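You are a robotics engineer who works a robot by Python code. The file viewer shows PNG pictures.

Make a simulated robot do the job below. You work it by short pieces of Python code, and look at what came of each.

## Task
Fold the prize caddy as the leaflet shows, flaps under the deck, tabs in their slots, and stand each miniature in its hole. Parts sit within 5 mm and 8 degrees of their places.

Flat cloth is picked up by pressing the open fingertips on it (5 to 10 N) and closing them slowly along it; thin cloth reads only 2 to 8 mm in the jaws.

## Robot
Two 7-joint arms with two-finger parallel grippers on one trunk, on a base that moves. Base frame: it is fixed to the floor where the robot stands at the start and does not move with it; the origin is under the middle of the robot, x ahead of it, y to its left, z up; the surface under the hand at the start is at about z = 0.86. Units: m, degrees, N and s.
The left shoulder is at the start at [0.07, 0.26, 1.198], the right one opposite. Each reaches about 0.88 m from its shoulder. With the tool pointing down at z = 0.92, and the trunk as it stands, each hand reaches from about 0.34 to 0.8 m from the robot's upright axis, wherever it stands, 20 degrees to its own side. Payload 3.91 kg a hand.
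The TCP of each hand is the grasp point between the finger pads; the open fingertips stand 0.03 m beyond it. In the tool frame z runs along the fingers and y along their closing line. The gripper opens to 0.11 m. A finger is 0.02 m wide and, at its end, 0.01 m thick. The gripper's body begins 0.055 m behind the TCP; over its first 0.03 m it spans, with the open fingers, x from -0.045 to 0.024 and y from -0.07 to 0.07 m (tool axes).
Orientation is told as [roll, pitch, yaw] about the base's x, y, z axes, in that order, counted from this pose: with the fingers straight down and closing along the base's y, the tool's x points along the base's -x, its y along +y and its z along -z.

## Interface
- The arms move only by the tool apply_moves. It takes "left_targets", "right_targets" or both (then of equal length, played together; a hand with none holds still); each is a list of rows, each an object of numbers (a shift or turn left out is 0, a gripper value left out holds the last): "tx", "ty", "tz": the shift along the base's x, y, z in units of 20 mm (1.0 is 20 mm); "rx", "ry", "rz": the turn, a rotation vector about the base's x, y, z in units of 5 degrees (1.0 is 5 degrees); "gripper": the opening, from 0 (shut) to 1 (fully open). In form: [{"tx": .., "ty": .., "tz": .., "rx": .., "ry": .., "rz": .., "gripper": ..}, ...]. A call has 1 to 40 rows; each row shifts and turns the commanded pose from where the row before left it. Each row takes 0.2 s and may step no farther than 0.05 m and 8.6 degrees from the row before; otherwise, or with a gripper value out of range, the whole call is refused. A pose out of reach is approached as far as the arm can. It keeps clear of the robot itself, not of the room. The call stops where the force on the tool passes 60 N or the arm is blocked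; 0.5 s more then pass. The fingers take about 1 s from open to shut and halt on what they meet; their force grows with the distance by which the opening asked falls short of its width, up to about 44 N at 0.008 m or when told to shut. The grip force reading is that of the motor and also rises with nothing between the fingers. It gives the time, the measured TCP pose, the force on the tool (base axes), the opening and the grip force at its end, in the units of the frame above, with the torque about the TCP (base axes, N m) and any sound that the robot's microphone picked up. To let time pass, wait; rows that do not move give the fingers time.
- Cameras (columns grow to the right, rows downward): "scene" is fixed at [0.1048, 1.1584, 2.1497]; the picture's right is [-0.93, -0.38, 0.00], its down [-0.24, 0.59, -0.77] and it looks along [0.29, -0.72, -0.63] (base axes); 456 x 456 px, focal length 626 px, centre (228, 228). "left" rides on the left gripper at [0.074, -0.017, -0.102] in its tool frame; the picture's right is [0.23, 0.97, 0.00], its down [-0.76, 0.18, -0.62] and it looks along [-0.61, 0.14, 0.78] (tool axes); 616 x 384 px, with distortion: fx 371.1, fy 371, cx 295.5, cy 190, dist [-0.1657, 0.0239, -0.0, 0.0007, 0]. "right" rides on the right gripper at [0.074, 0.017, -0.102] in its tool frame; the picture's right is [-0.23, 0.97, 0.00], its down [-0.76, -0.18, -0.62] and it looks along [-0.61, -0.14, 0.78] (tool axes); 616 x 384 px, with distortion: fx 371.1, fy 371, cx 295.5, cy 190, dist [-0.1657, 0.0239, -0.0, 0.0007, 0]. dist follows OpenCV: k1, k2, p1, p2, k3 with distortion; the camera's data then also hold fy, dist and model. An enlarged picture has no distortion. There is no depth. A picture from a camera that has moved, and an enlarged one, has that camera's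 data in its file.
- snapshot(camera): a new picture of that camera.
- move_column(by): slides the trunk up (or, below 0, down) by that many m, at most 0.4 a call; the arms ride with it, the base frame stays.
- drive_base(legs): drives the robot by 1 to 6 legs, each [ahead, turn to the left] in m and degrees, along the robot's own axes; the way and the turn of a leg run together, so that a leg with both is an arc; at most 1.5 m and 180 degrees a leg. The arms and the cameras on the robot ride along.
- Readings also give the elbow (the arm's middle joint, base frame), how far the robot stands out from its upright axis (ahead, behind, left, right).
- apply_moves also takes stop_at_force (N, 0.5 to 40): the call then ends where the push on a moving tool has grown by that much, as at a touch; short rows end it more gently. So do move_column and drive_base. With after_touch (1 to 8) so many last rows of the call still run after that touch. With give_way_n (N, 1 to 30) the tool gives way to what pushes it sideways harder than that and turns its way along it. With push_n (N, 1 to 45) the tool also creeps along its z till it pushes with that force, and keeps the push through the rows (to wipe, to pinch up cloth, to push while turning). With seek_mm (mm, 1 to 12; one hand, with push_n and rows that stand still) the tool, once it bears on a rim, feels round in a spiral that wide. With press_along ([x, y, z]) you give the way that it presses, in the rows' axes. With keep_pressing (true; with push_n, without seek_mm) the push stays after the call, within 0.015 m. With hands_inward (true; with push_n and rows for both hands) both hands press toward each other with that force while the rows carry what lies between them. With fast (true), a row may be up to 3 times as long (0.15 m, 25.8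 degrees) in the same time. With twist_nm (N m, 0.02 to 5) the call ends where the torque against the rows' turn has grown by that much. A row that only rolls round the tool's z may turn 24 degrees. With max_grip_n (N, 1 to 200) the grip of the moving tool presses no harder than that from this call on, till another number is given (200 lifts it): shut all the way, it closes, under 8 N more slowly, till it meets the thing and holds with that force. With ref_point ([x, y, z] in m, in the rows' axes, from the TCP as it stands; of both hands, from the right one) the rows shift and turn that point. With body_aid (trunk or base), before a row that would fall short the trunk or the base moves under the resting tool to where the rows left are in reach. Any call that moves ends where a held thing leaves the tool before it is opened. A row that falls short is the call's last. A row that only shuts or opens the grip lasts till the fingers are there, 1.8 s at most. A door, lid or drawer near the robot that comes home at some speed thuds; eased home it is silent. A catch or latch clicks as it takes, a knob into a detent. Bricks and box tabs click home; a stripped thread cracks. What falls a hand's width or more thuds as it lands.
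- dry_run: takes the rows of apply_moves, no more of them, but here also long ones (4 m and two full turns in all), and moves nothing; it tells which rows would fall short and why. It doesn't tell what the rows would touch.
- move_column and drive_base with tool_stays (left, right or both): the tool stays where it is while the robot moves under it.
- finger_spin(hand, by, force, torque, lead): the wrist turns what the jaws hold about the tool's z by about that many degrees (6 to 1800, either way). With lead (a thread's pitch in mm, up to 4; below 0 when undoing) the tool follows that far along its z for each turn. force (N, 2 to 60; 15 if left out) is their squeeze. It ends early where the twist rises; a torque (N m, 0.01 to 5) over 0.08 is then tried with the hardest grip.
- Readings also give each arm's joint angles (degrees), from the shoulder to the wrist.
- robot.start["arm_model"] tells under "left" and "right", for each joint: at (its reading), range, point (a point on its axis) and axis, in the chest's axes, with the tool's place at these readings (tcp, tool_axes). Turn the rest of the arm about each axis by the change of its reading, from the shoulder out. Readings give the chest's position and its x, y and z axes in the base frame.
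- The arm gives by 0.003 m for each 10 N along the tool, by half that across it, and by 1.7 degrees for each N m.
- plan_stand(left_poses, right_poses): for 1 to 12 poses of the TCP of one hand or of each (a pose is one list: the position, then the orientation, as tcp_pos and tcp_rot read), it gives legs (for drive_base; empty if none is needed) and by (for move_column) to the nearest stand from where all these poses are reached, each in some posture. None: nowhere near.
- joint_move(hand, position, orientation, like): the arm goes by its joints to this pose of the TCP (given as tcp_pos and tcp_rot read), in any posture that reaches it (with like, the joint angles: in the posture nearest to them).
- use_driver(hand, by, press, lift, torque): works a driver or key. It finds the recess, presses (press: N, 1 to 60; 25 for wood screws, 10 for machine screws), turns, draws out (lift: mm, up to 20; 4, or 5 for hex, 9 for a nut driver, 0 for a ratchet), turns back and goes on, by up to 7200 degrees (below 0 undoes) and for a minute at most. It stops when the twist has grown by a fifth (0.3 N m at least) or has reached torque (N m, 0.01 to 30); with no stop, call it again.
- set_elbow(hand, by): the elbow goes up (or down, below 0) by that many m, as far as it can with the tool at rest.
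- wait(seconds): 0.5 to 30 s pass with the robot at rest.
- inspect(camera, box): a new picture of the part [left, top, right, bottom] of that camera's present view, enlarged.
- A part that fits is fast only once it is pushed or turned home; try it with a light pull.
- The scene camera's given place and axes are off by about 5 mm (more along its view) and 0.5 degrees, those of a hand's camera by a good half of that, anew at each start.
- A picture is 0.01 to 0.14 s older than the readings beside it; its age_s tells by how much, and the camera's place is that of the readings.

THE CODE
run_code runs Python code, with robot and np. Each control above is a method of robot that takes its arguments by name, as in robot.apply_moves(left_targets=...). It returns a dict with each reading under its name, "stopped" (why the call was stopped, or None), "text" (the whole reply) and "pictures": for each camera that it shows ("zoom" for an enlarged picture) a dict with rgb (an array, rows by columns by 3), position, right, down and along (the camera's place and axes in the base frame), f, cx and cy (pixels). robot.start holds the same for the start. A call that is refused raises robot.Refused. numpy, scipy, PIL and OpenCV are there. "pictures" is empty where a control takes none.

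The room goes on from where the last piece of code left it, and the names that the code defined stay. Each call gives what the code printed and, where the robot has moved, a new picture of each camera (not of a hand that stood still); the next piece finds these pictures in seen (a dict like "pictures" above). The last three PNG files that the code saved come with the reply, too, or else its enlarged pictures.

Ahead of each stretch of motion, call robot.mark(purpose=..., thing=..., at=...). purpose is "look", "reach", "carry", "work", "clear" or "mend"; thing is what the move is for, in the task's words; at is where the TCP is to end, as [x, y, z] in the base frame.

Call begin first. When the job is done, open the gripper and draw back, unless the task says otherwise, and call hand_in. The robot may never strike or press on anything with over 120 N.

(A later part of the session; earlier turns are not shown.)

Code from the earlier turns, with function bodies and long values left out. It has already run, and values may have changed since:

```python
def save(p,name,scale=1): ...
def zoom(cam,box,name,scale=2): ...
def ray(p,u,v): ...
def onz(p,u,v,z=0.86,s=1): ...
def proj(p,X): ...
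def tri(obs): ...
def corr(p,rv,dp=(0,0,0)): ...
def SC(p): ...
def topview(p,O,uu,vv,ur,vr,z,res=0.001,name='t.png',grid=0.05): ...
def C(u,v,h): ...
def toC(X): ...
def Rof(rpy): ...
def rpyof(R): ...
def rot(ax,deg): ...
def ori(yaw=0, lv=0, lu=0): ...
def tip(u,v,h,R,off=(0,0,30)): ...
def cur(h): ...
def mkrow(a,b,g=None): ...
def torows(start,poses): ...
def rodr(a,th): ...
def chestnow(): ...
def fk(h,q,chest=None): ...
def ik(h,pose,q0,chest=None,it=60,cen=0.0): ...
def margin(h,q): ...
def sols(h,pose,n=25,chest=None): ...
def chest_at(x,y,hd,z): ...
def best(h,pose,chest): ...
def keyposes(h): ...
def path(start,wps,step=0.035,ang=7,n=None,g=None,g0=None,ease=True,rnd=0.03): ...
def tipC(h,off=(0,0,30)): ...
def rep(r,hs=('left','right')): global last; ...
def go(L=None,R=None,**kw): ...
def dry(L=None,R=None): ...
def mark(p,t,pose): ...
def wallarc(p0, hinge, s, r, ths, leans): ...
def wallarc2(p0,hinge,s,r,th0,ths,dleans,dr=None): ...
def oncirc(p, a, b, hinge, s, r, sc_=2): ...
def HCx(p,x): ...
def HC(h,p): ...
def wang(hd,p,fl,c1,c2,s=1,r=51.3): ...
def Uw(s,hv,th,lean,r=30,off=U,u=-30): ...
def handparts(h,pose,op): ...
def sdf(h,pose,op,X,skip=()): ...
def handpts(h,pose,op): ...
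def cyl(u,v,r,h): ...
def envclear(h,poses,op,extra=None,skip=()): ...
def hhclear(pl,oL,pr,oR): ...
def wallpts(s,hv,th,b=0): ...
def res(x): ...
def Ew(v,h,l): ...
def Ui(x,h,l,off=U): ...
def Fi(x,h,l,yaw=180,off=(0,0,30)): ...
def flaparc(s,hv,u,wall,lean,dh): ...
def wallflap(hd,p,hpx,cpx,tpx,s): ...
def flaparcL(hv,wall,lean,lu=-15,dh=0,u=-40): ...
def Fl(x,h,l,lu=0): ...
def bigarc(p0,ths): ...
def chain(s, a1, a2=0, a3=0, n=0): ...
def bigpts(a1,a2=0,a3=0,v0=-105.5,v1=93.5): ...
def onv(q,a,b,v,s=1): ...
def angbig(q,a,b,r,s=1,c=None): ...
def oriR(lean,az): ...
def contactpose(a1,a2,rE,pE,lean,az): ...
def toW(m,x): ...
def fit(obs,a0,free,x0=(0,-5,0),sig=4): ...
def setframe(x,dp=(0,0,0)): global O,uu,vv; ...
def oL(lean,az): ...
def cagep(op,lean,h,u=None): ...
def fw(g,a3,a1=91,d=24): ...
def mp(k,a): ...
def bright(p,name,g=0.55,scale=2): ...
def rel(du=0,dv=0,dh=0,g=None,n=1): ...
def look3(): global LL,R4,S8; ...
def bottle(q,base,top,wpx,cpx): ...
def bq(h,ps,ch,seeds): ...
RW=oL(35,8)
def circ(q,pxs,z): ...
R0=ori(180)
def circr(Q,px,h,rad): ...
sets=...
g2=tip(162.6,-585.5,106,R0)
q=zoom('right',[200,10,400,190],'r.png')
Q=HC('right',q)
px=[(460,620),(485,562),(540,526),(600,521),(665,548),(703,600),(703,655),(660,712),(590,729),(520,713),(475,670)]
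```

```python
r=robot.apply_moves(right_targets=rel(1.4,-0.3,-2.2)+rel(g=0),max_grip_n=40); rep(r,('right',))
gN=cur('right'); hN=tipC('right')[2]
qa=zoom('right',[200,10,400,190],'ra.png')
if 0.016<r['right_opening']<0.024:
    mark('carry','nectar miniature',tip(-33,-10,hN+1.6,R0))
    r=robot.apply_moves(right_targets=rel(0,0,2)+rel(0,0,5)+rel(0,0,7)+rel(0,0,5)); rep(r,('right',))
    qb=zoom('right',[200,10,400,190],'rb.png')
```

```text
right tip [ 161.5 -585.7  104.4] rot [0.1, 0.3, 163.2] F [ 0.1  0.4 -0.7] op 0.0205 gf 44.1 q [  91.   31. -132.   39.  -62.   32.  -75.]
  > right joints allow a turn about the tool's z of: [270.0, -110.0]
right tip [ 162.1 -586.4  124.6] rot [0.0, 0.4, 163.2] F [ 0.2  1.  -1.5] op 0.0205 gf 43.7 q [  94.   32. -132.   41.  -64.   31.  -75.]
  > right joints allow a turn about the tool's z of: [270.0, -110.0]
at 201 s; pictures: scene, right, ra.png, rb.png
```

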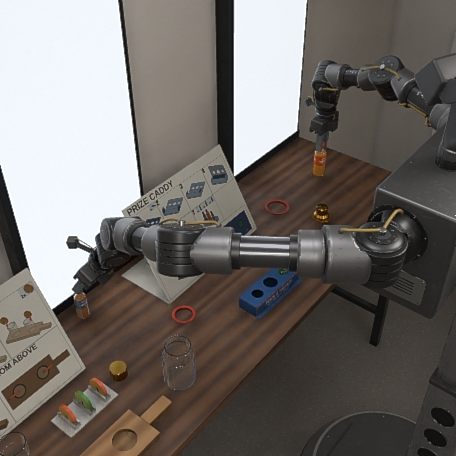

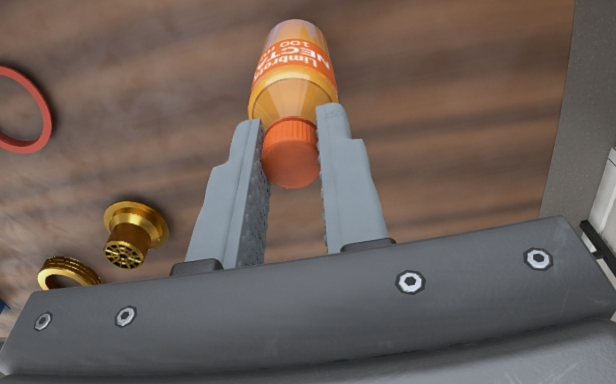

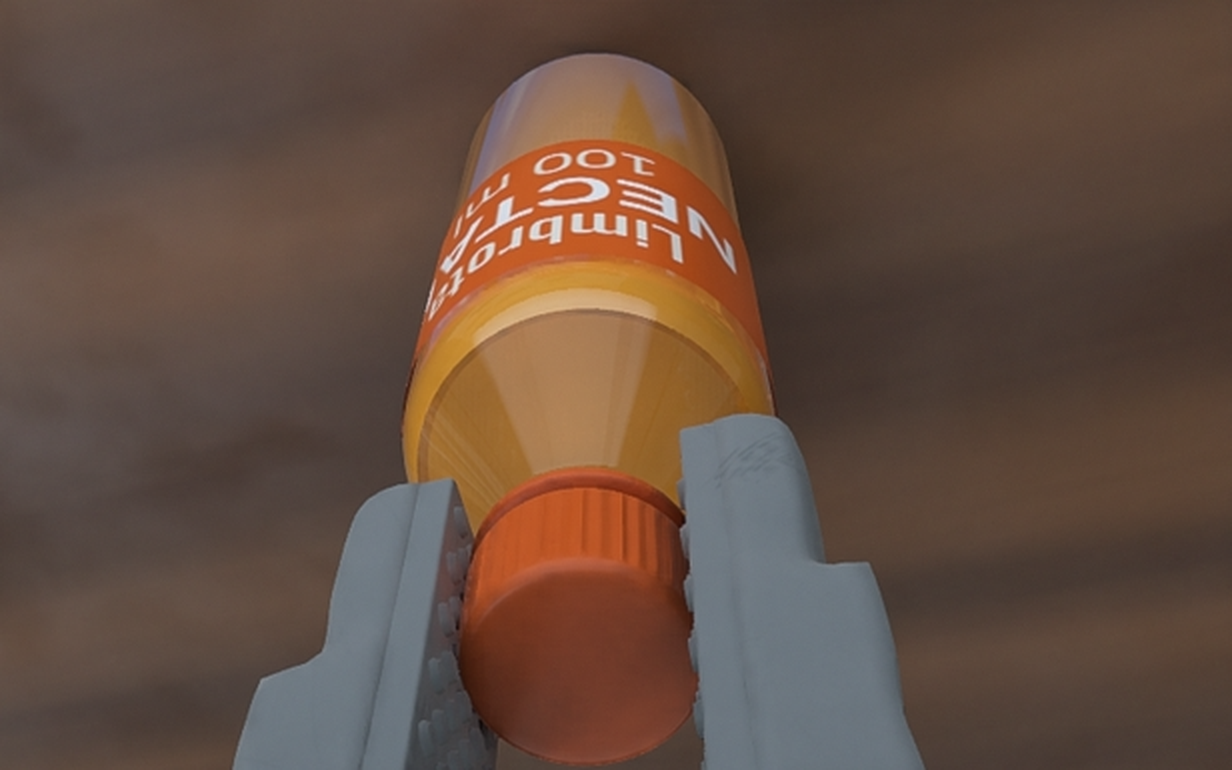

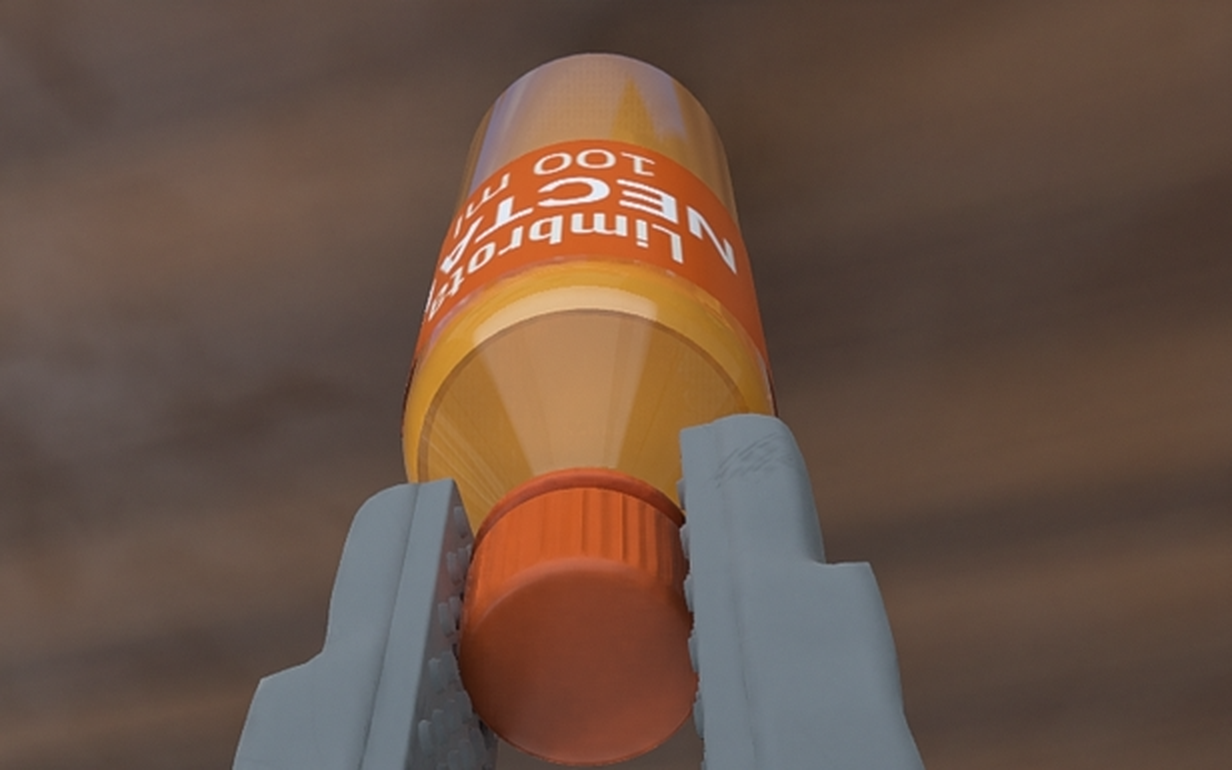

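```python
wps=[tip(145,-510,hN+56,R0),tip(45,-110,hN+58,R0),tip(15,-18,hN+56,R0),tip(-33.3,-10,hN+51,R0),tip(-33.3,-10,hN+45,R0)]
rows=path(cur('right'),wps,step=0.028,rnd=0.02)
P=np.array([toC(p[0]) for p in rows]); 
print(len(rows),'syrup',np.min(np.hypot(P[:,0]+36,P[:,1]+67)),'sifter',np.min(np.hypot(P[:,0]-40,P[:,1]+399)))
print(np.round(P[-7:]-[0,0,30+hN],1))
envclear('right',rows,22,skip=('syrup','nectar'))
ok=dry(R=rows)
if ok and np.min(np.hypot(P[:,0]+36,P[:,1]+67))>52:
    r=go(R=rows)
    q=zoom('right',[240,0,350,70],'r.png'); bright(q,'r.png',0.7)
    qs=zoom('scene',[250,262,290,302],'s.png')
```

```text
26 syrup 56.76622419329218 sifter 74.9828857583881
[[ 39.9 -94.3  57.6]
 [ 31.5 -68.6  57.1]
 [ 23.1 -42.8  56.5]
 [ 10.6 -21.9  55.5]
 [-12.6 -13.4  53.1]
 [-29.9 -10.6  50. ]
 [-33.3 -10.   45. ]]
right clear {'nectar': (-4, 'finger', 0)}
dry: every row is in reach
left tip [297.6 379.5 134.6] rot [-0.1, 34.7, 171.4] F [ 0.6 -0.1 -0.4] op 0.0497 gf 0.1 q [  91.   39. -121.   59.  -35.   -4.  -55.]
right tip [-33.   -8.2 146.7] rot [-0.2, -0.1, 163.7] F [ 0.2 -0.4 -1.6] op 0.0205 gf 44.3 q [  98.  -12. -109.   90.  -69.    8.   12.]
  > right joints allow a turn about the tool's z of: [160.0, -180.0]
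at 206 s; pictures: scene, right, r.png, s.png
```

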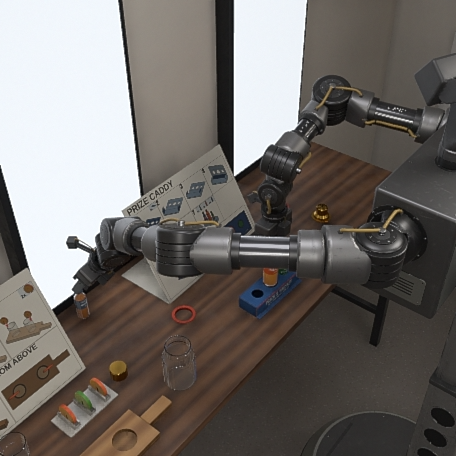

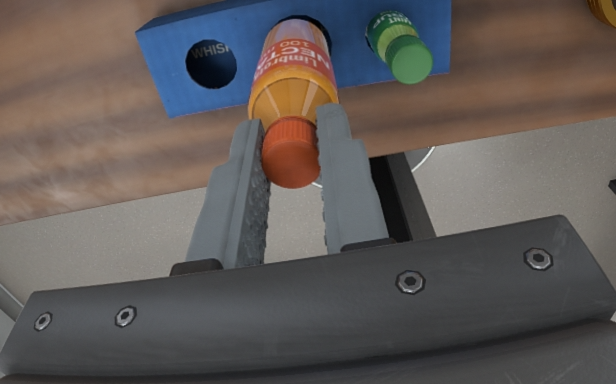

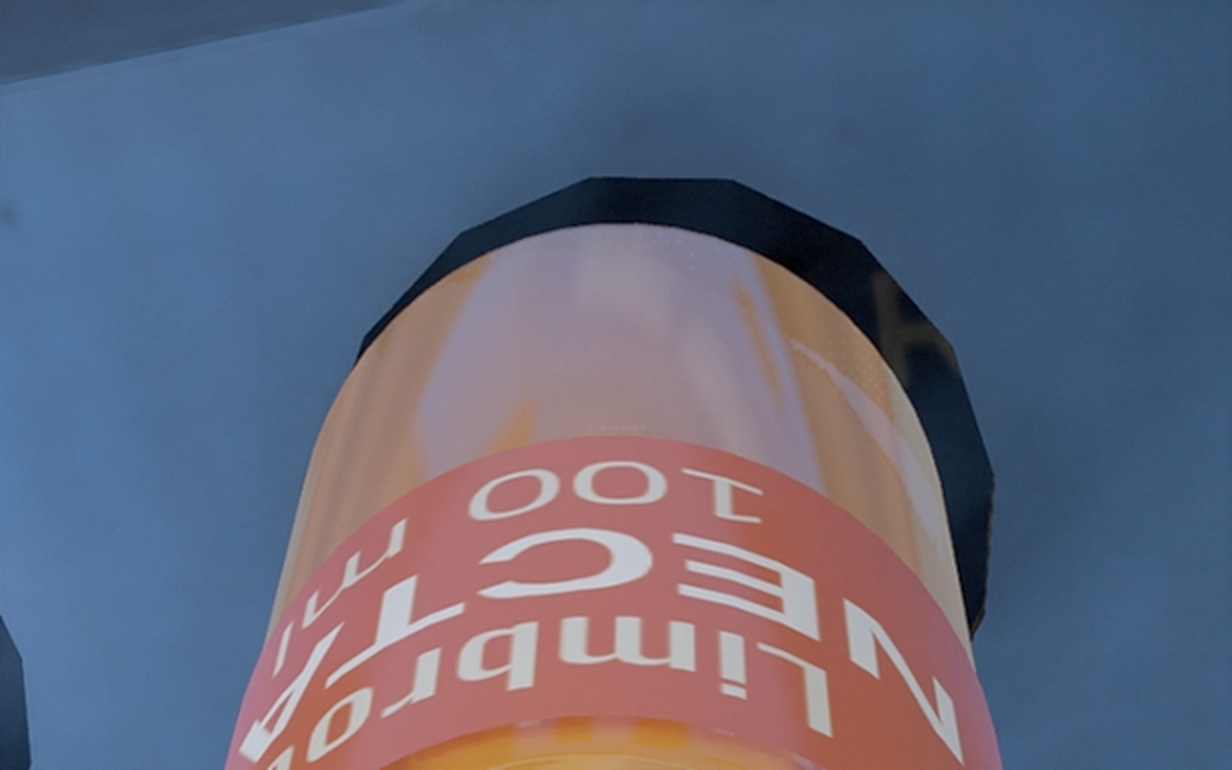

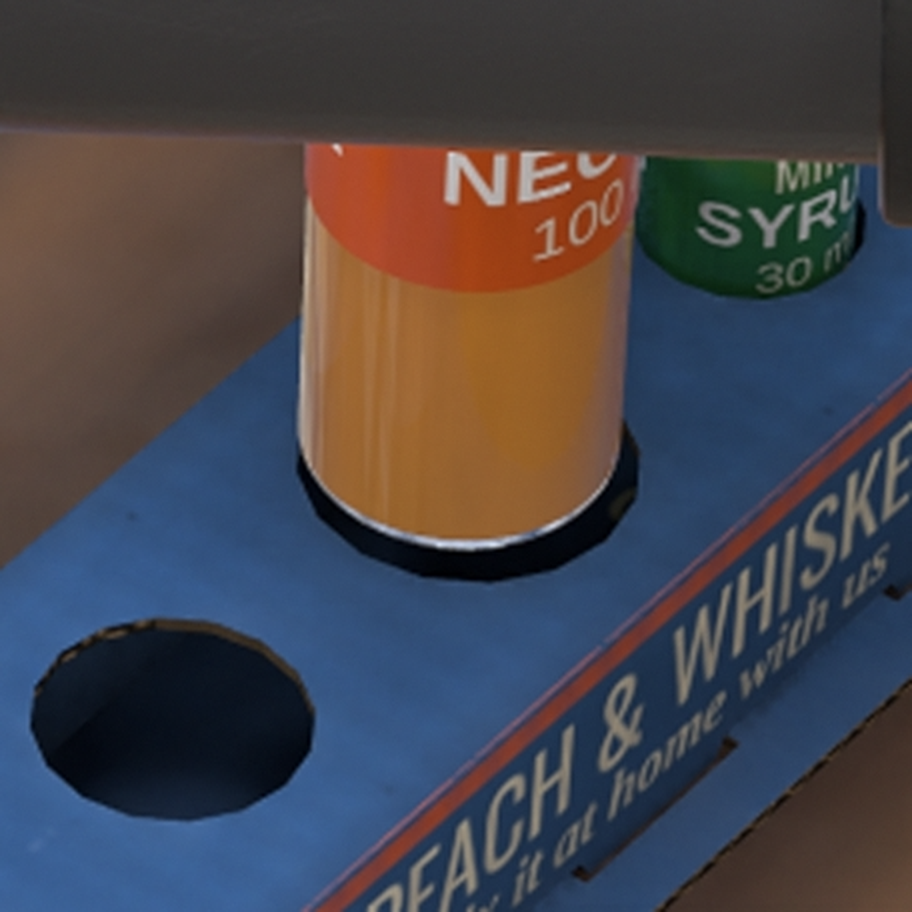

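```python
Q=HC('right',q); QS=SC(qs)
ph=[(365,337),(461,233),(592,177),(733,179),(859,239),(952,346),(995,477),(985,613)]
pb=[(322,425),(365,352),(430,288),(520,240),(625,222),(730,242),(820,295),(885,362),(922,428)]
H1=circ(Q,ph,0.9003)
sh=[(296,468),(314,516),(358,555),(422,577),(490,581),(556,569),(606,540),(635,496),(638,450)]
sb=[(299,440),(318,485),(360,523),(420,546),(480,550),(545,531),(595,495),(619,450)]
H2=circr(QS,sh,40.3,H1[2]); print(H1,H2,circ(QS,sh,0.9003))
for h in (42,44,45,46,47,48):
    B1=circ(Q,pb,0.86+h/1000); B2=circr(QS,sb,h,20.2)
    print(h,np.round(H1[:2]-circr(Q,pb,h,20.2),2),round(B1[2],2),np.round(H2-B2,2))
print(tipC('right')[2]-hN)
```

```text
[-32.2509  -8.9842  21.2914] [-32.8874  -5.9931] [-32.7049  -6.1896  21.507 ]
42 [ 0.9  -2.34] 20.2 [-2.9   1.93]
44 [ 0.5  -2.23] 20.03 [-1.79  0.25]
45 [ 0.29 -2.18] 19.94 [-1.24 -0.59]
46 [ 0.09 -2.12] 19.85 [-0.69 -1.43]
47 [-0.11 -2.06] 19.77 [-0.14 -2.27]
48 [-0.31 -2.01] 19.68 [ 0.42 -3.11]
42.29977153803709
at 206 s; pictures: none, as the robot has not moved
```

```python
r=robot.apply_moves(right_targets=rel(-0.1,-1.3,-1.2)+rel(0,-0.6,-1.6),stop_at_force=3); rep(r,('right',))
q=zoom('right',[240,0,350,70],'r.png'); bright(q,'r.png',0.7)
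qs=zoom('scene',[250,262,290,302],'s.png')
```

```text
right tip [-33.7 -10.9 144.7] rot [-0.2, -0.2, 163.7] F [-0.3 -0.2 -1.7] op 0.0205 gf 43.9 q [  98.  -12. -109.   90.  -69.    8.   12.]
  > right joints allow a turn about the tool's z of: [160.0, -190.0]
at 207 s; pictures: scene, r.png, s.png
```

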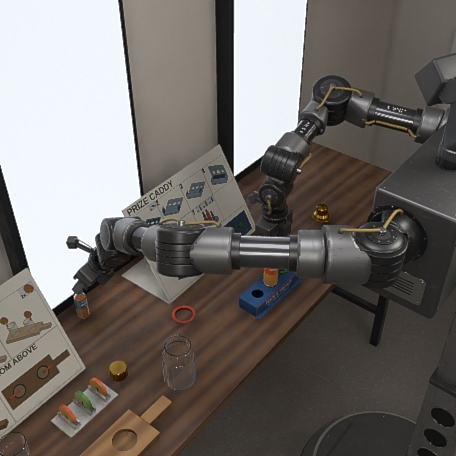

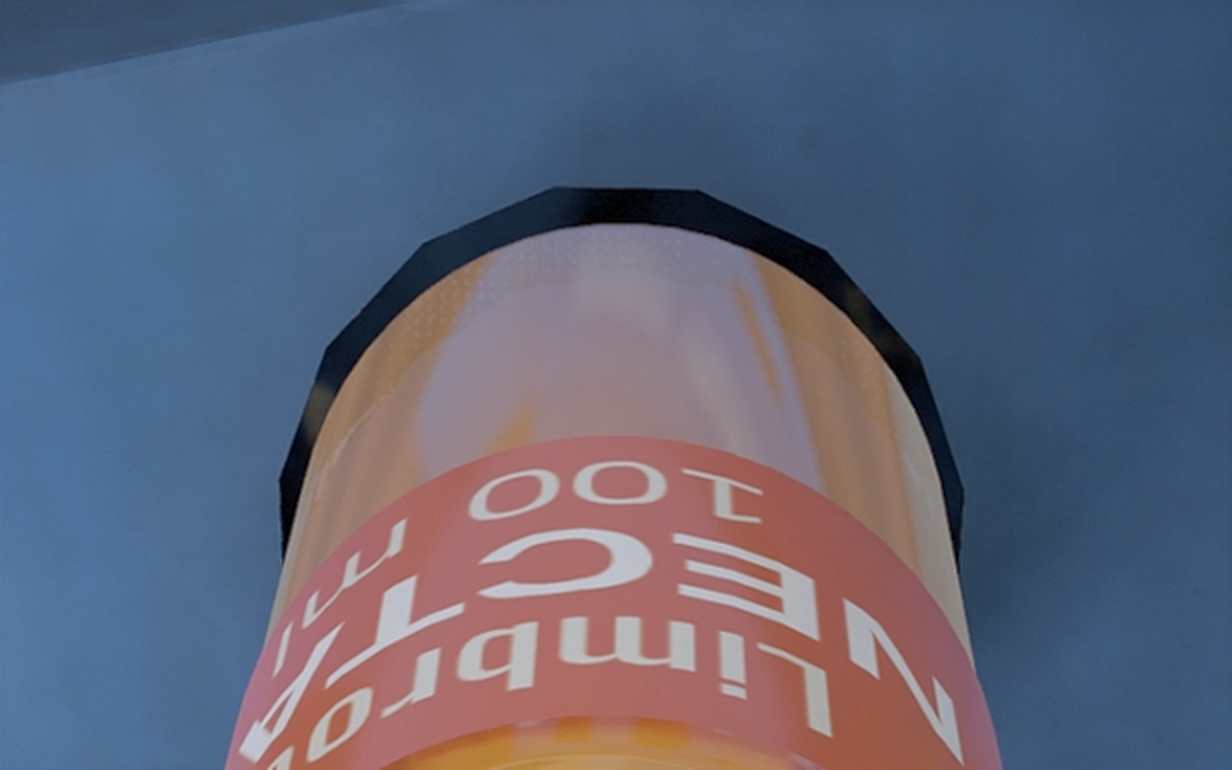

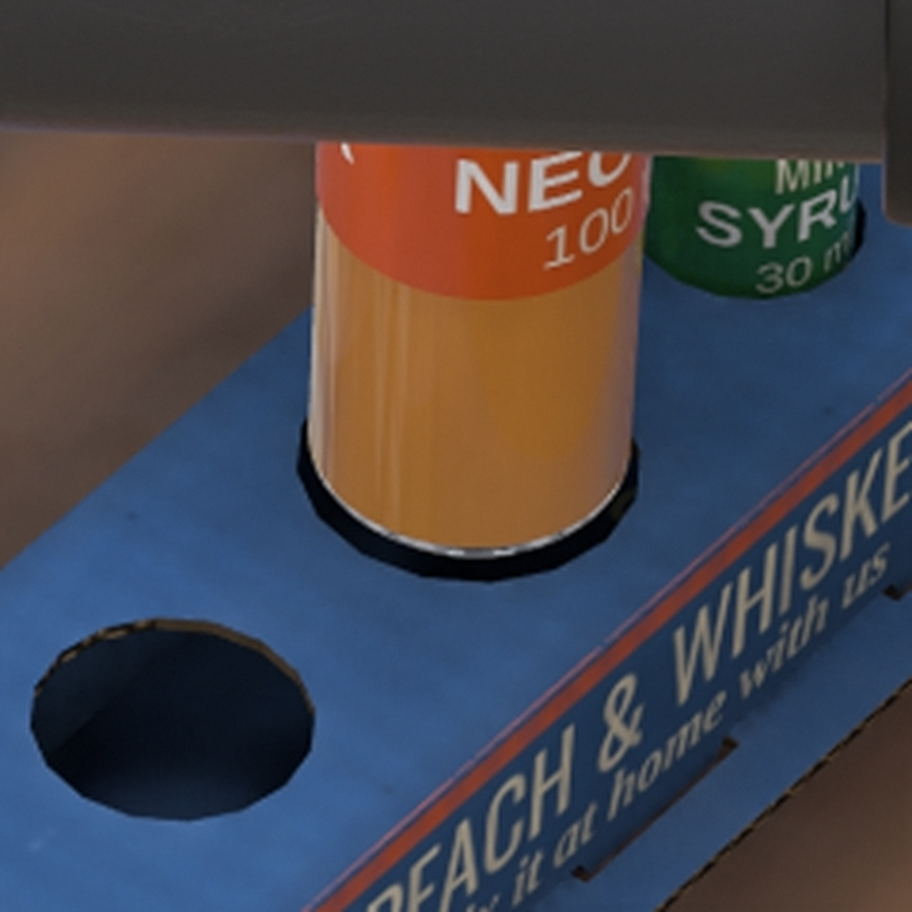

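```python
rows=rel(0.2,0.1,-1.5)+rel(0,0,-2)+rel(0,0,-3)+[rel(0,0,-4.5)[0]]*6+rel(0,0,-3.5)+rel(0,0,-2)+rel(0,0,-1.2)+rel(0,0,-1)+rel(0,0,-1)+rel(0,0,-1)+rel(0,0,-1)
r=robot.apply_moves(right_targets=rows,stop_at_force=4.5); rep(r,('right',))
print(tipC('right')[2]-hN)
q=zoom('right',[100,0,500,200],'r.png'); bright(q,'r.png',0.7)
qs=zoom('scene',[232,252,308,328],'s.png')
```

```text
STOPPED stopped in row 15 (right hand): the force on the tool changed by as much as was asked; the commanded pose now lies on the row's line, as far along as the tool got
right tip [-33.6  -9.7 106.2] rot [-0.2, -0.2, 163.7] F [ 0.7 -0.5  0.3] op 0.0205 gf 44.0 q [  94.  -13. -112.   87.  -67.    5.   10.]
  > right joints allow a turn about the tool's z of: [170.0, -170.0]
  > stopped in row 15 (right hand): the force on the tool changed by as much as was asked; the commanded pose now lies on the row's line, as far along as the tool got
1.7999086148668937
at 211 s; pictures: scene, right, r.png, s.png
```

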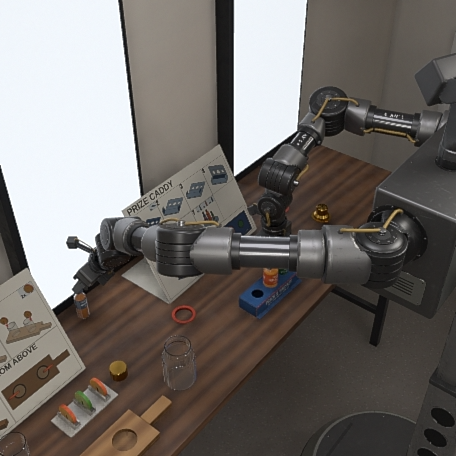

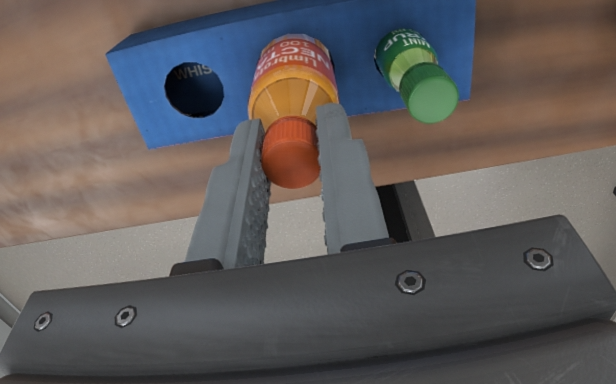

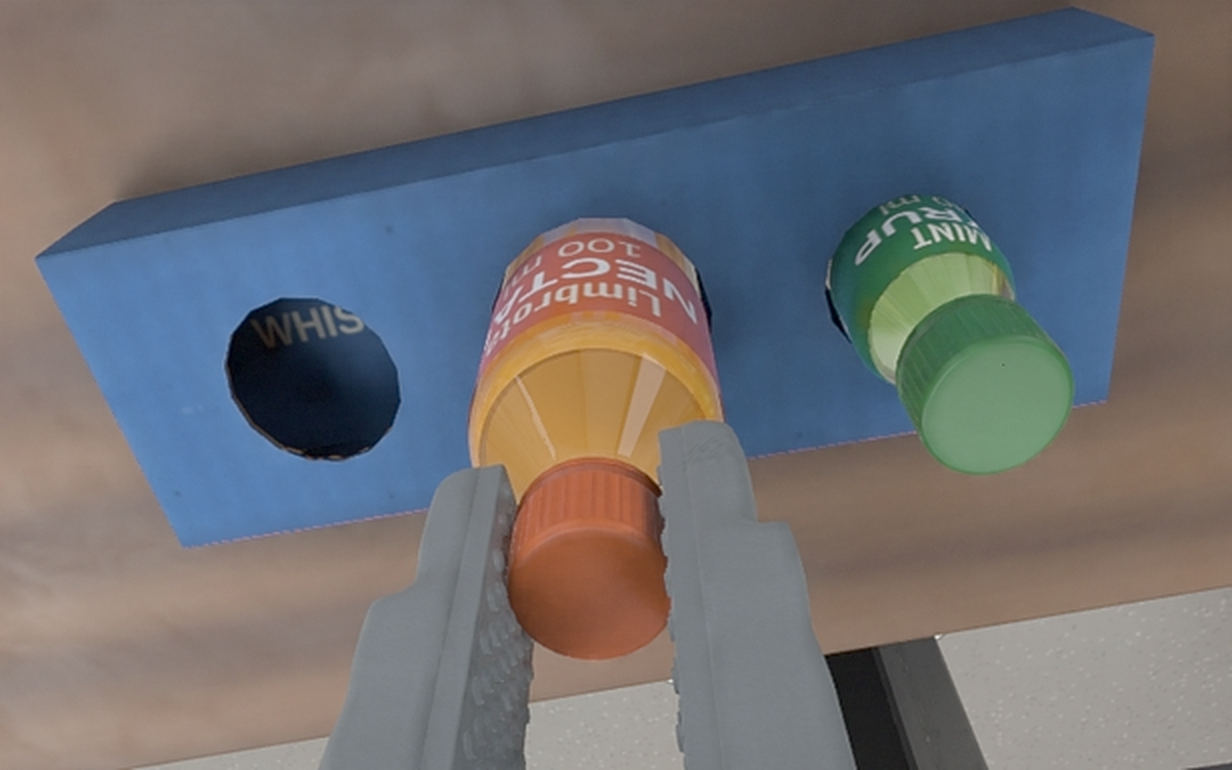

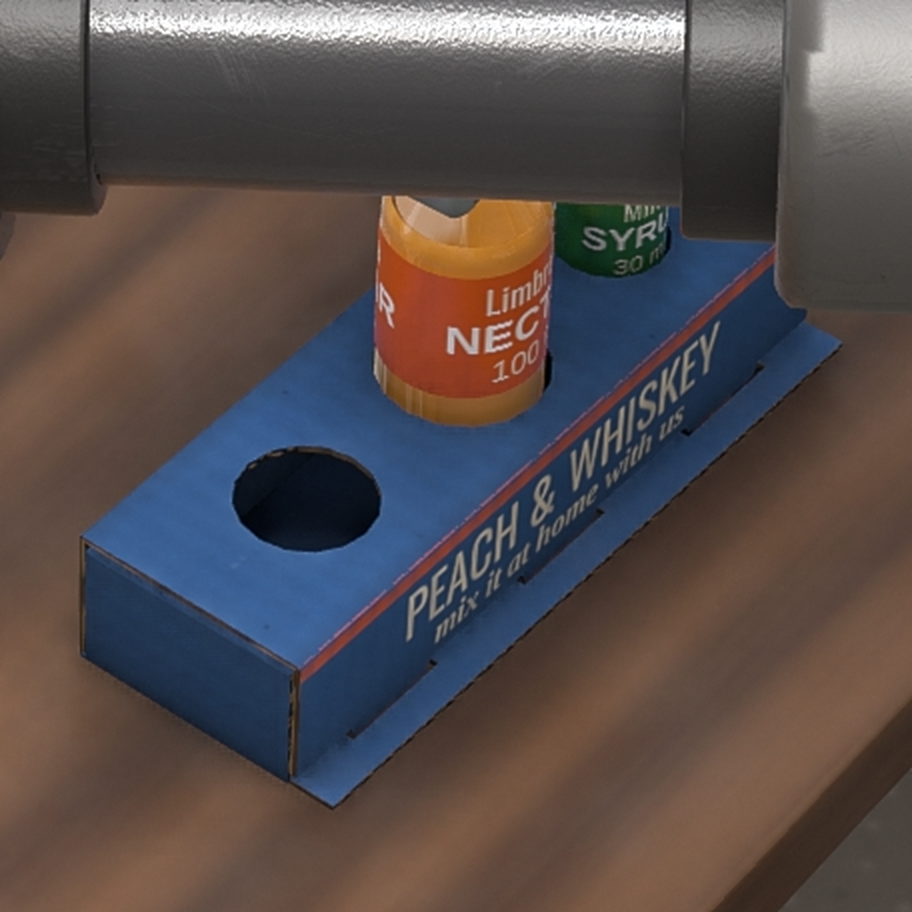

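```python
park=tip(-20,-225,195,R0)
mark('clear','nectar miniature',park)
r=robot.apply_moves(right_targets=rel(g=46)); rep(r,('right',))
if r['right_opening']>0.04:
    t=tipC('right')
    rows=path(cur('right'),[tip(t[0],t[1],160,R0),park+(80,)],step=0.035,rnd=0.02)
    print([(np.round(toC(p[0])-[0,0,30]),p[2]) for p in rows])
    r=go(R=rows)
q=zoom('left',[180,0,420,180],'l.png')
qs=zoom('scene',[58,270,110,322],'s.png')
```

```text
right tip [-33.3  -9.3 105.6] rot [-0.2, -0.2, 163.7] F [-0.5 -0.   0.3] op 0.0464 gf 0.2 q [  94.  -13. -112.   88.  -67.    5.   10.]
  > left_mean force: [0.01, 0.02, -0.23]
  > right_mean force: [0.24, -0.03, 0.16]
  > right joints allow a turn about the tool's z of: [170.0, -170.0]
[(array([-33.,  -9., 116.]), None), (array([-33.,  -9., 140.]), None), (array([-32., -24., 162.]), None), (array([-30., -57., 168.]), None), (array([-28., -90., 173.]), None), (array([ -26., -124.,  179.]), None), (array([ -24., -158.,  184.]), None), (array([ -22., -191.,  190.]), None), (array([ -21., -215.,  193.]), None), (array([ -20., -225.,  195.]), None)]
left tip [297.3 379.2 135.1] rot [0.0, 34.8, 171.3] F [-0.1 -0.1  0.6] op 0.0497 gf 0.1 q [  91.   39. -121.   59.  -35.   -4.  -55.]
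right tip [ -21.1 -224.   193.5] rot [-0.3, -0.2, 163.7] F [ 0.1  0.3 -0.1] op 0.0464 gf 0.3 q [ 107.   20. -114.  118.  -67.    7.    5.]
  > right joints allow a turn about the tool's z of: [170.0, -180.0]
at 214 s; pictures: scene, right, l.png, s.png
```

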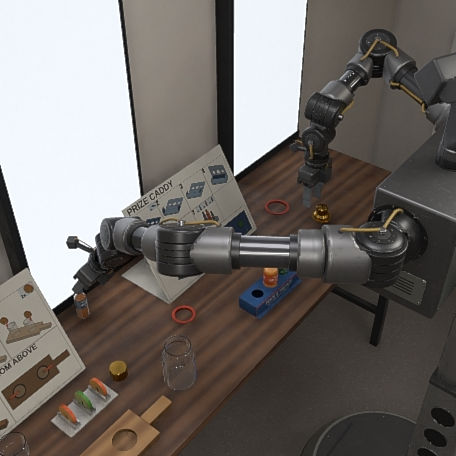

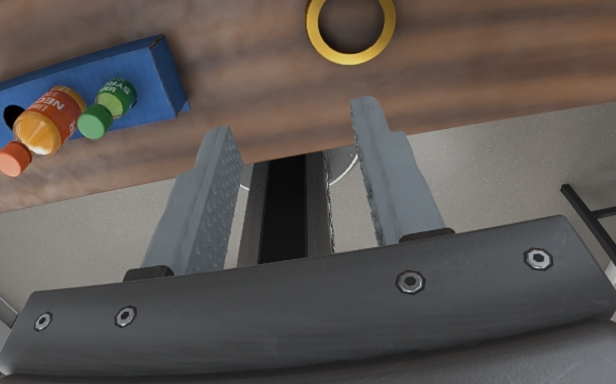

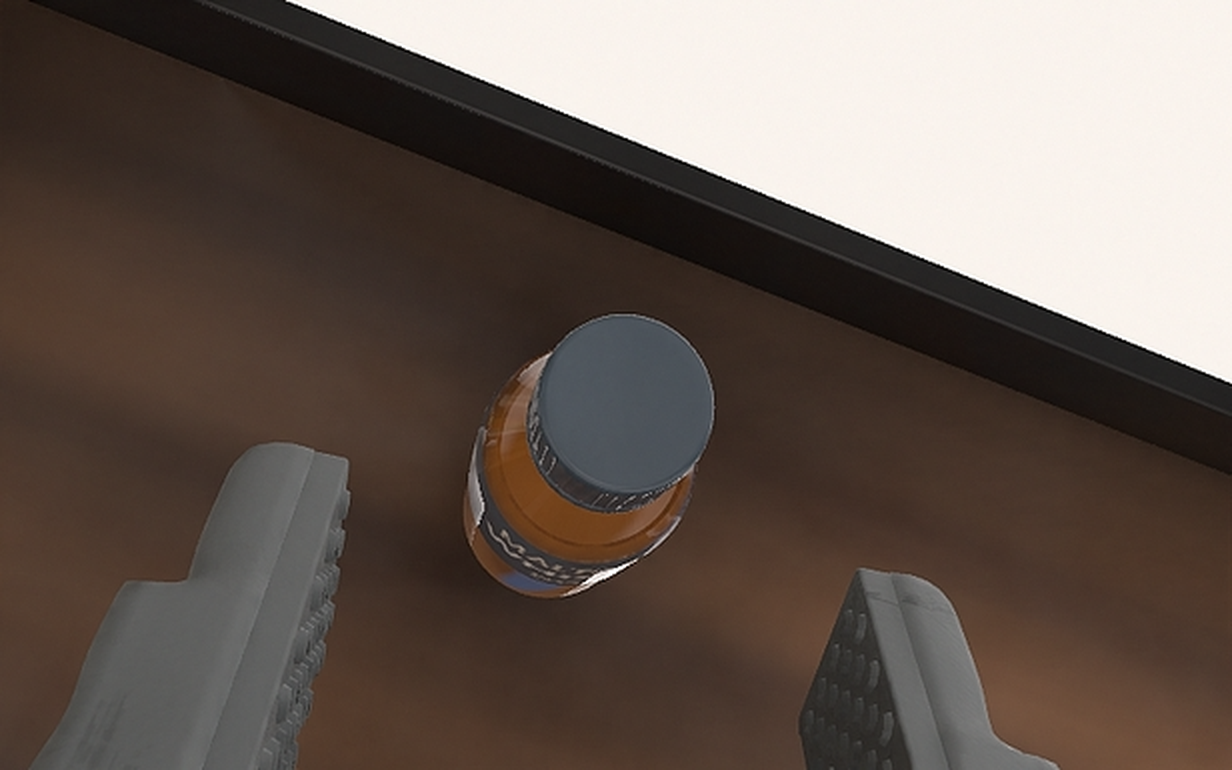

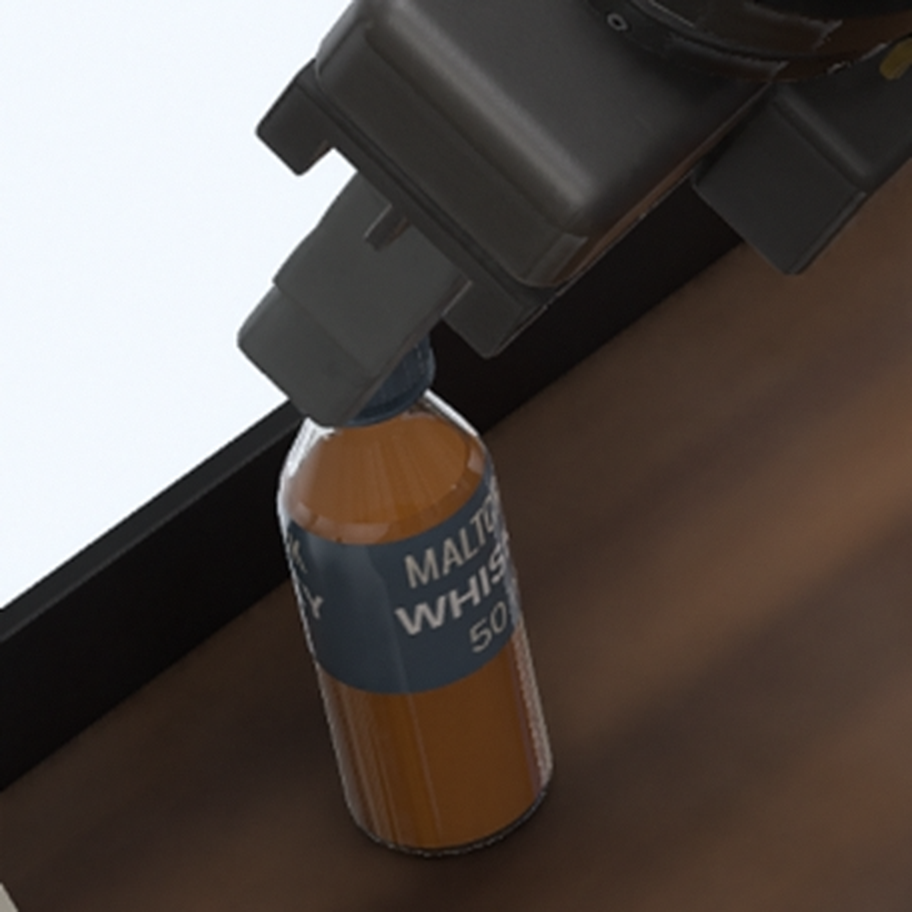

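```python
Q=HC('left',q); QS=SC(qs)
px=[(540,400),(556,350),(600,317),(650,317),(695,348),(714,400),(700,455),(660,487),(610,491),(565,465)]
for h in (104,107,110): print(h,circ(Q,px,0.86+h/1000))
print('base',circr(Q,[(463,520),(478,562),(510,588),(555,598),(590,590)],1,16))
b=circ(QS,[(352,815),(375,843),(430,855),(490,842),(535,810),(552,775)],0.861); print(b)
for h in (66,72,78,84,88,92,100,107): print(h,np.round(np.array(proj(QS,C(b[0],b[1],h)))*2))
cW=circ(Q,px,0.967)
G=(0,0,18)
gW=tip(cW[0],cW[1],100.5,RW,G)
RP=oL(35,-80)
a=path(cur('left'),[gW],step=0.012)
wps=[tip(cW[0]-3,cW[1],120,RW,G),tip(215,345,165,oL(35,0),G),tip(70,250,165,oL(35,-35),G),tip(-20,95,160,oL(35,-75),G),tip(-31.7,49.2,152,RP,G),tip(-31.7,49.2,146,RP,G)]
b_=path(gW,wps,step=0.028,ang=6,rnd=0.03)
print(len(b_)); envclear('left',a+b_,30)
print(dry(L=a+b_+[tip(-31.7,49.2,101,RP,G)]))
print(hhclear(b_[-1],30,cur('right'),46))
```

```text
104 [323.1967 381.2381  10.6293]
107 [322.4988 381.4599  10.4514]
110 [321.8009 381.6817  10.2735]
base [322.4792 381.4029]
[321.6273 384.7373  16.0755]
66 [[386. 491.]]
72 [[380. 464.]]
78 [[374. 437.]]
84 [[368. 409.]]
88 [[364. 391.]]
92 [[360. 372.]]
100 [[352. 335.]]
107 [[344. 302.]]
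22
left clear {'whiskey': (-2, 'finger', 7)}
dry: every row is in reach
True
Traceback (most recent call last):
  File "code117", line 16, in <module>
    print(hhclear(b_[-1],30,cur('right'),46))
          ~~~~~~~^^^^^^^^^^^^^^^^^^^^^^^^^^^
  File "code33", line 43, in hhclear
    print('hands',min(hh(a,oL,b,oR)+(i,) for i,(a,b) in enumerate(zip(pl,pr))))
                  ~~~^^^^^^^^^^^^^^^^^^^^^^^^^^^^^^^^^^^^^^^^^^^^^^^^^^^^^^^^^
  File "code33", line 43, in <genexpr>
    print('hands',min(hh(a,oL,b,oR)+(i,) for i,(a,b) in enumerate(zip(pl,pr))))
                      ~~^^^^^^^^^^^
TypeError: 'tuple' object is not callable
at 214 s; pictures: scene
```

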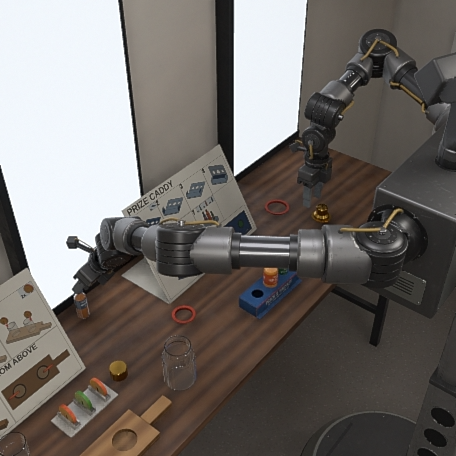

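```python
mark('reach','whiskey miniature',gW)
r=go(L=a)
q=zoom('left',[180,50,420,230],'l.png'); bright(q,'l.png',0.8)
qs=zoom('scene',[58,270,110,322],'s.png'); bright(qs,'s.png',0.7)
```

```text
left tip [328.7 382.2  90.2] rot [-0.2, 35.0, 171.9] F [ 0.1 -0.1 -0.2] op 0.0497 gf 0.1 q [  83.   30. -121.   38.  -30.    5.  -58.]
right tip [ -21.  -223.7  193.5] rot [-0.2, -0.2, 163.7] F [ 0.6 -0.5  0.7] op 0.0464 gf 0.0 q [ 107.   20. -114.  117.  -67.    7.    5.]
  > left joints allow a turn about the tool's z of: [130.0, -360.0]
at 216 s; pictures: scene, left, l.png, s.png
```

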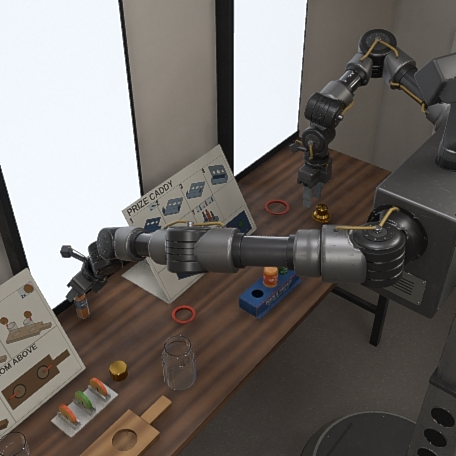

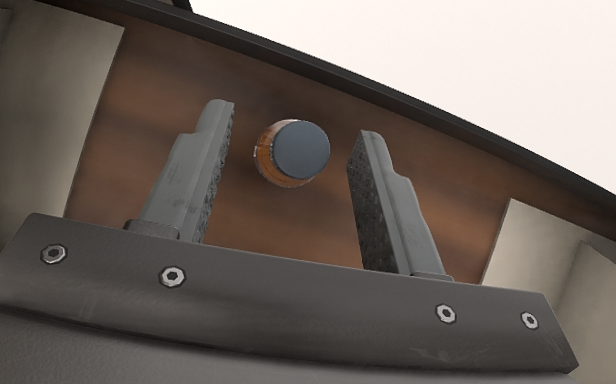

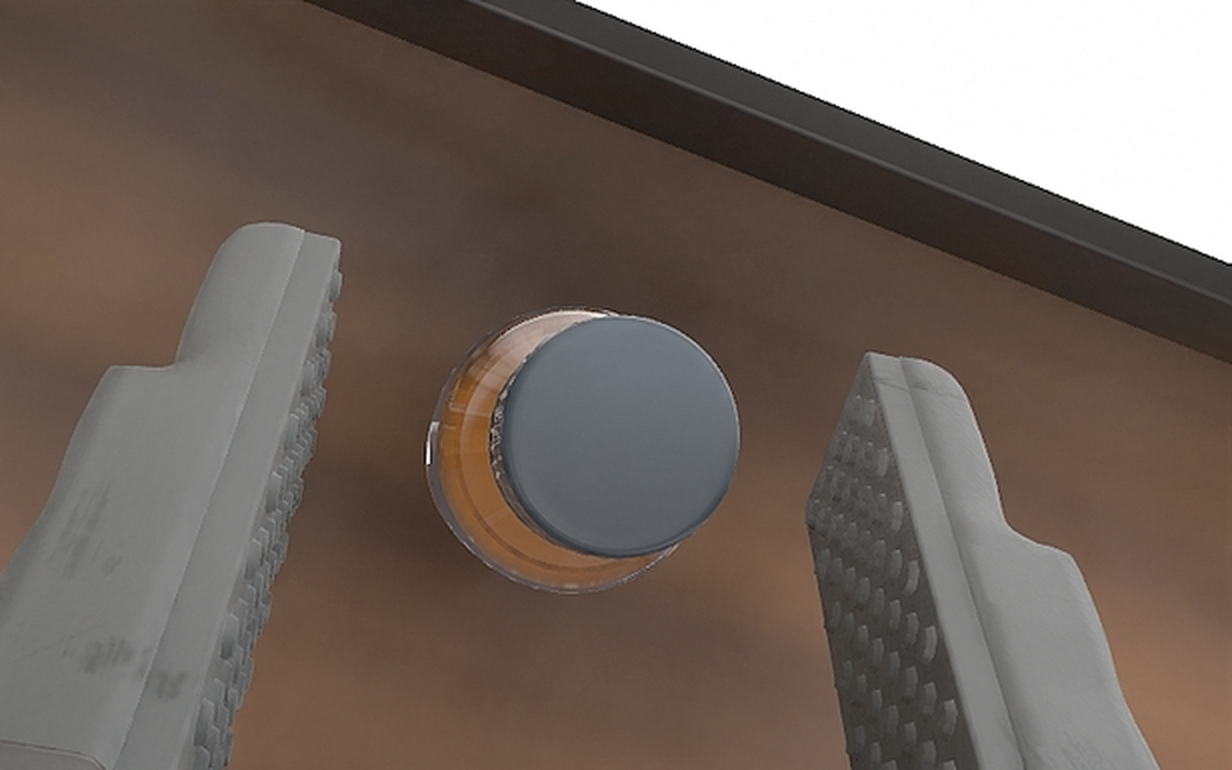

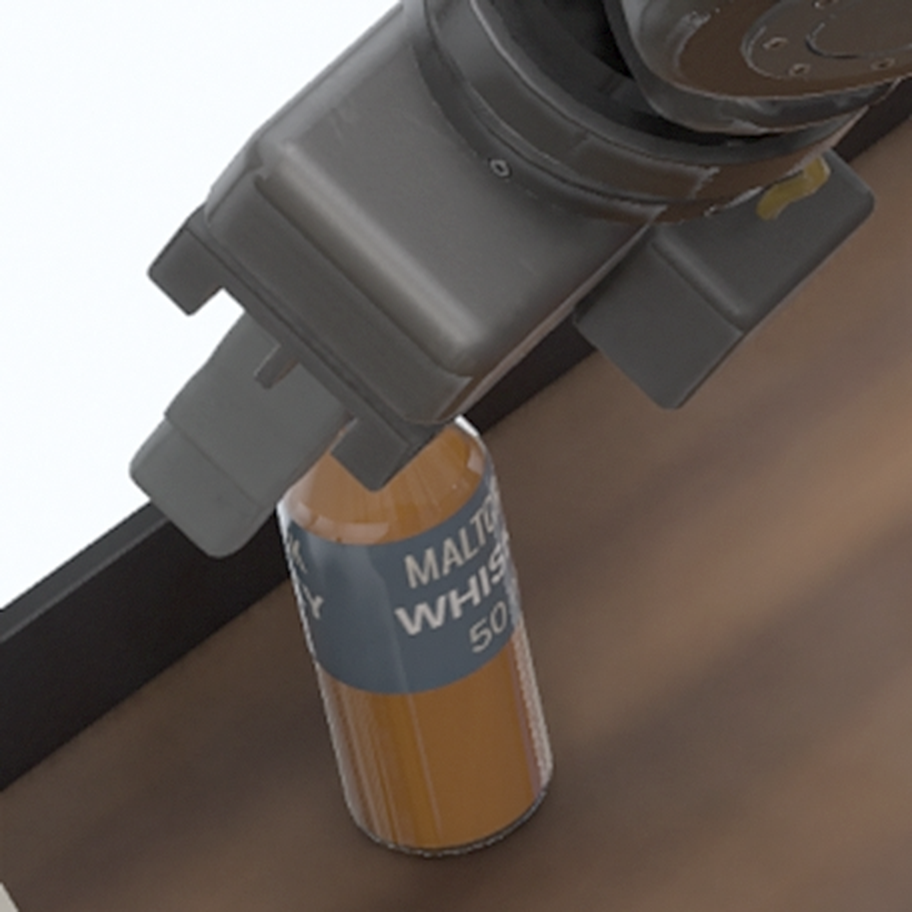

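```python
Q=HC('left',q)
px=[(503,440),(520,375),(570,327),(630,316),(695,342),(735,400),(735,470),(700,528),(625,556),(555,535),(515,490)]
for h in (105,107,109): print(h,circ(Q,px,0.86+h/1000))
print('G',tipC('left',G))
p0,Rr=cur('left')[:2]
for (a_,b2),loc in [((340,240),(9.6,26,30)),((867,352),(9.6,-26,30)),((807,515),(-9.6,-26,30))]:
    X=p0+Rr@np.array(loc)/1000
    Y=onz(Q,a_,b2,X[2],2)
    print(np.round(Rr.T@(Y-p0)*1000,1))
c=circ(Q,px,0.967); print('cap centre in tool',np.round(Rr.T@(C(c[0],c[1],99.5)-p0)*1000,1))
```

```text
105 [323.2106 379.9035  10.5643]
107 [323.0518 380.1422  10.4065]
109 [322.8929 380.381   10.2488]
G [321.8613 381.1412 100.0554]
[  9.2 -26.3  29.9]
[ 9.2 24.3 29.5]
[-10.3  24.5  29.4]
cap centre in tool [ 0.5  1.2 19. ]
at 216 s; pictures: none, as the robot has not moved
```

```python
r=robot.apply_moves(left_targets=rel(1.2,-1.9,0.2)+rel(g=0),max_grip_n=35); rep(r,('left',))
gW=cur('left'); hW=tipC('left',G)[2]; print(hW)
qa=zoom('left',[180,50,420,230],'la.png')
if 0.016<r['left_opening']<0.024:
    mark('carry','whiskey miniature',tip(-31.7,49.2,hW+1.6,RP,G))
    r=robot.apply_moves(left_targets=rel(0,0,2)+rel(0,0,5)+rel(-1,0,7)+rel(-3,0,5)); rep(r,('left',))
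    qb=zoom('left',[180,50,420,230],'lb.png')
    qs=zoom('scene',[58,270,110,322],'s.png'); bright(qs,'s.png',0.7)
```

```text
left tip [329.8 381.7  90.7] rot [-0.2, 35.0, 171.9] F [-0.5  0.5 -0.1] op 0.0201 gf 32.7 q [  83.   29. -121.   37.  -30.    5.  -57.]
  > left joints allow a turn about the tool's z of: [130.0, -360.0]
100.5553530327804
left tip [327.  380.7 109.6] rot [-0.3, 35.0, 171.8] F [0.2 0.4 0. ] op 0.0201 gf 32.3 q [  86.   31. -121.   43.  -32.    3.  -57.]
  > left joints allow a turn about the tool's z of: [130.0, -360.0]
at 218 s; pictures: scene, left, la.png, lb.png, s.png
```

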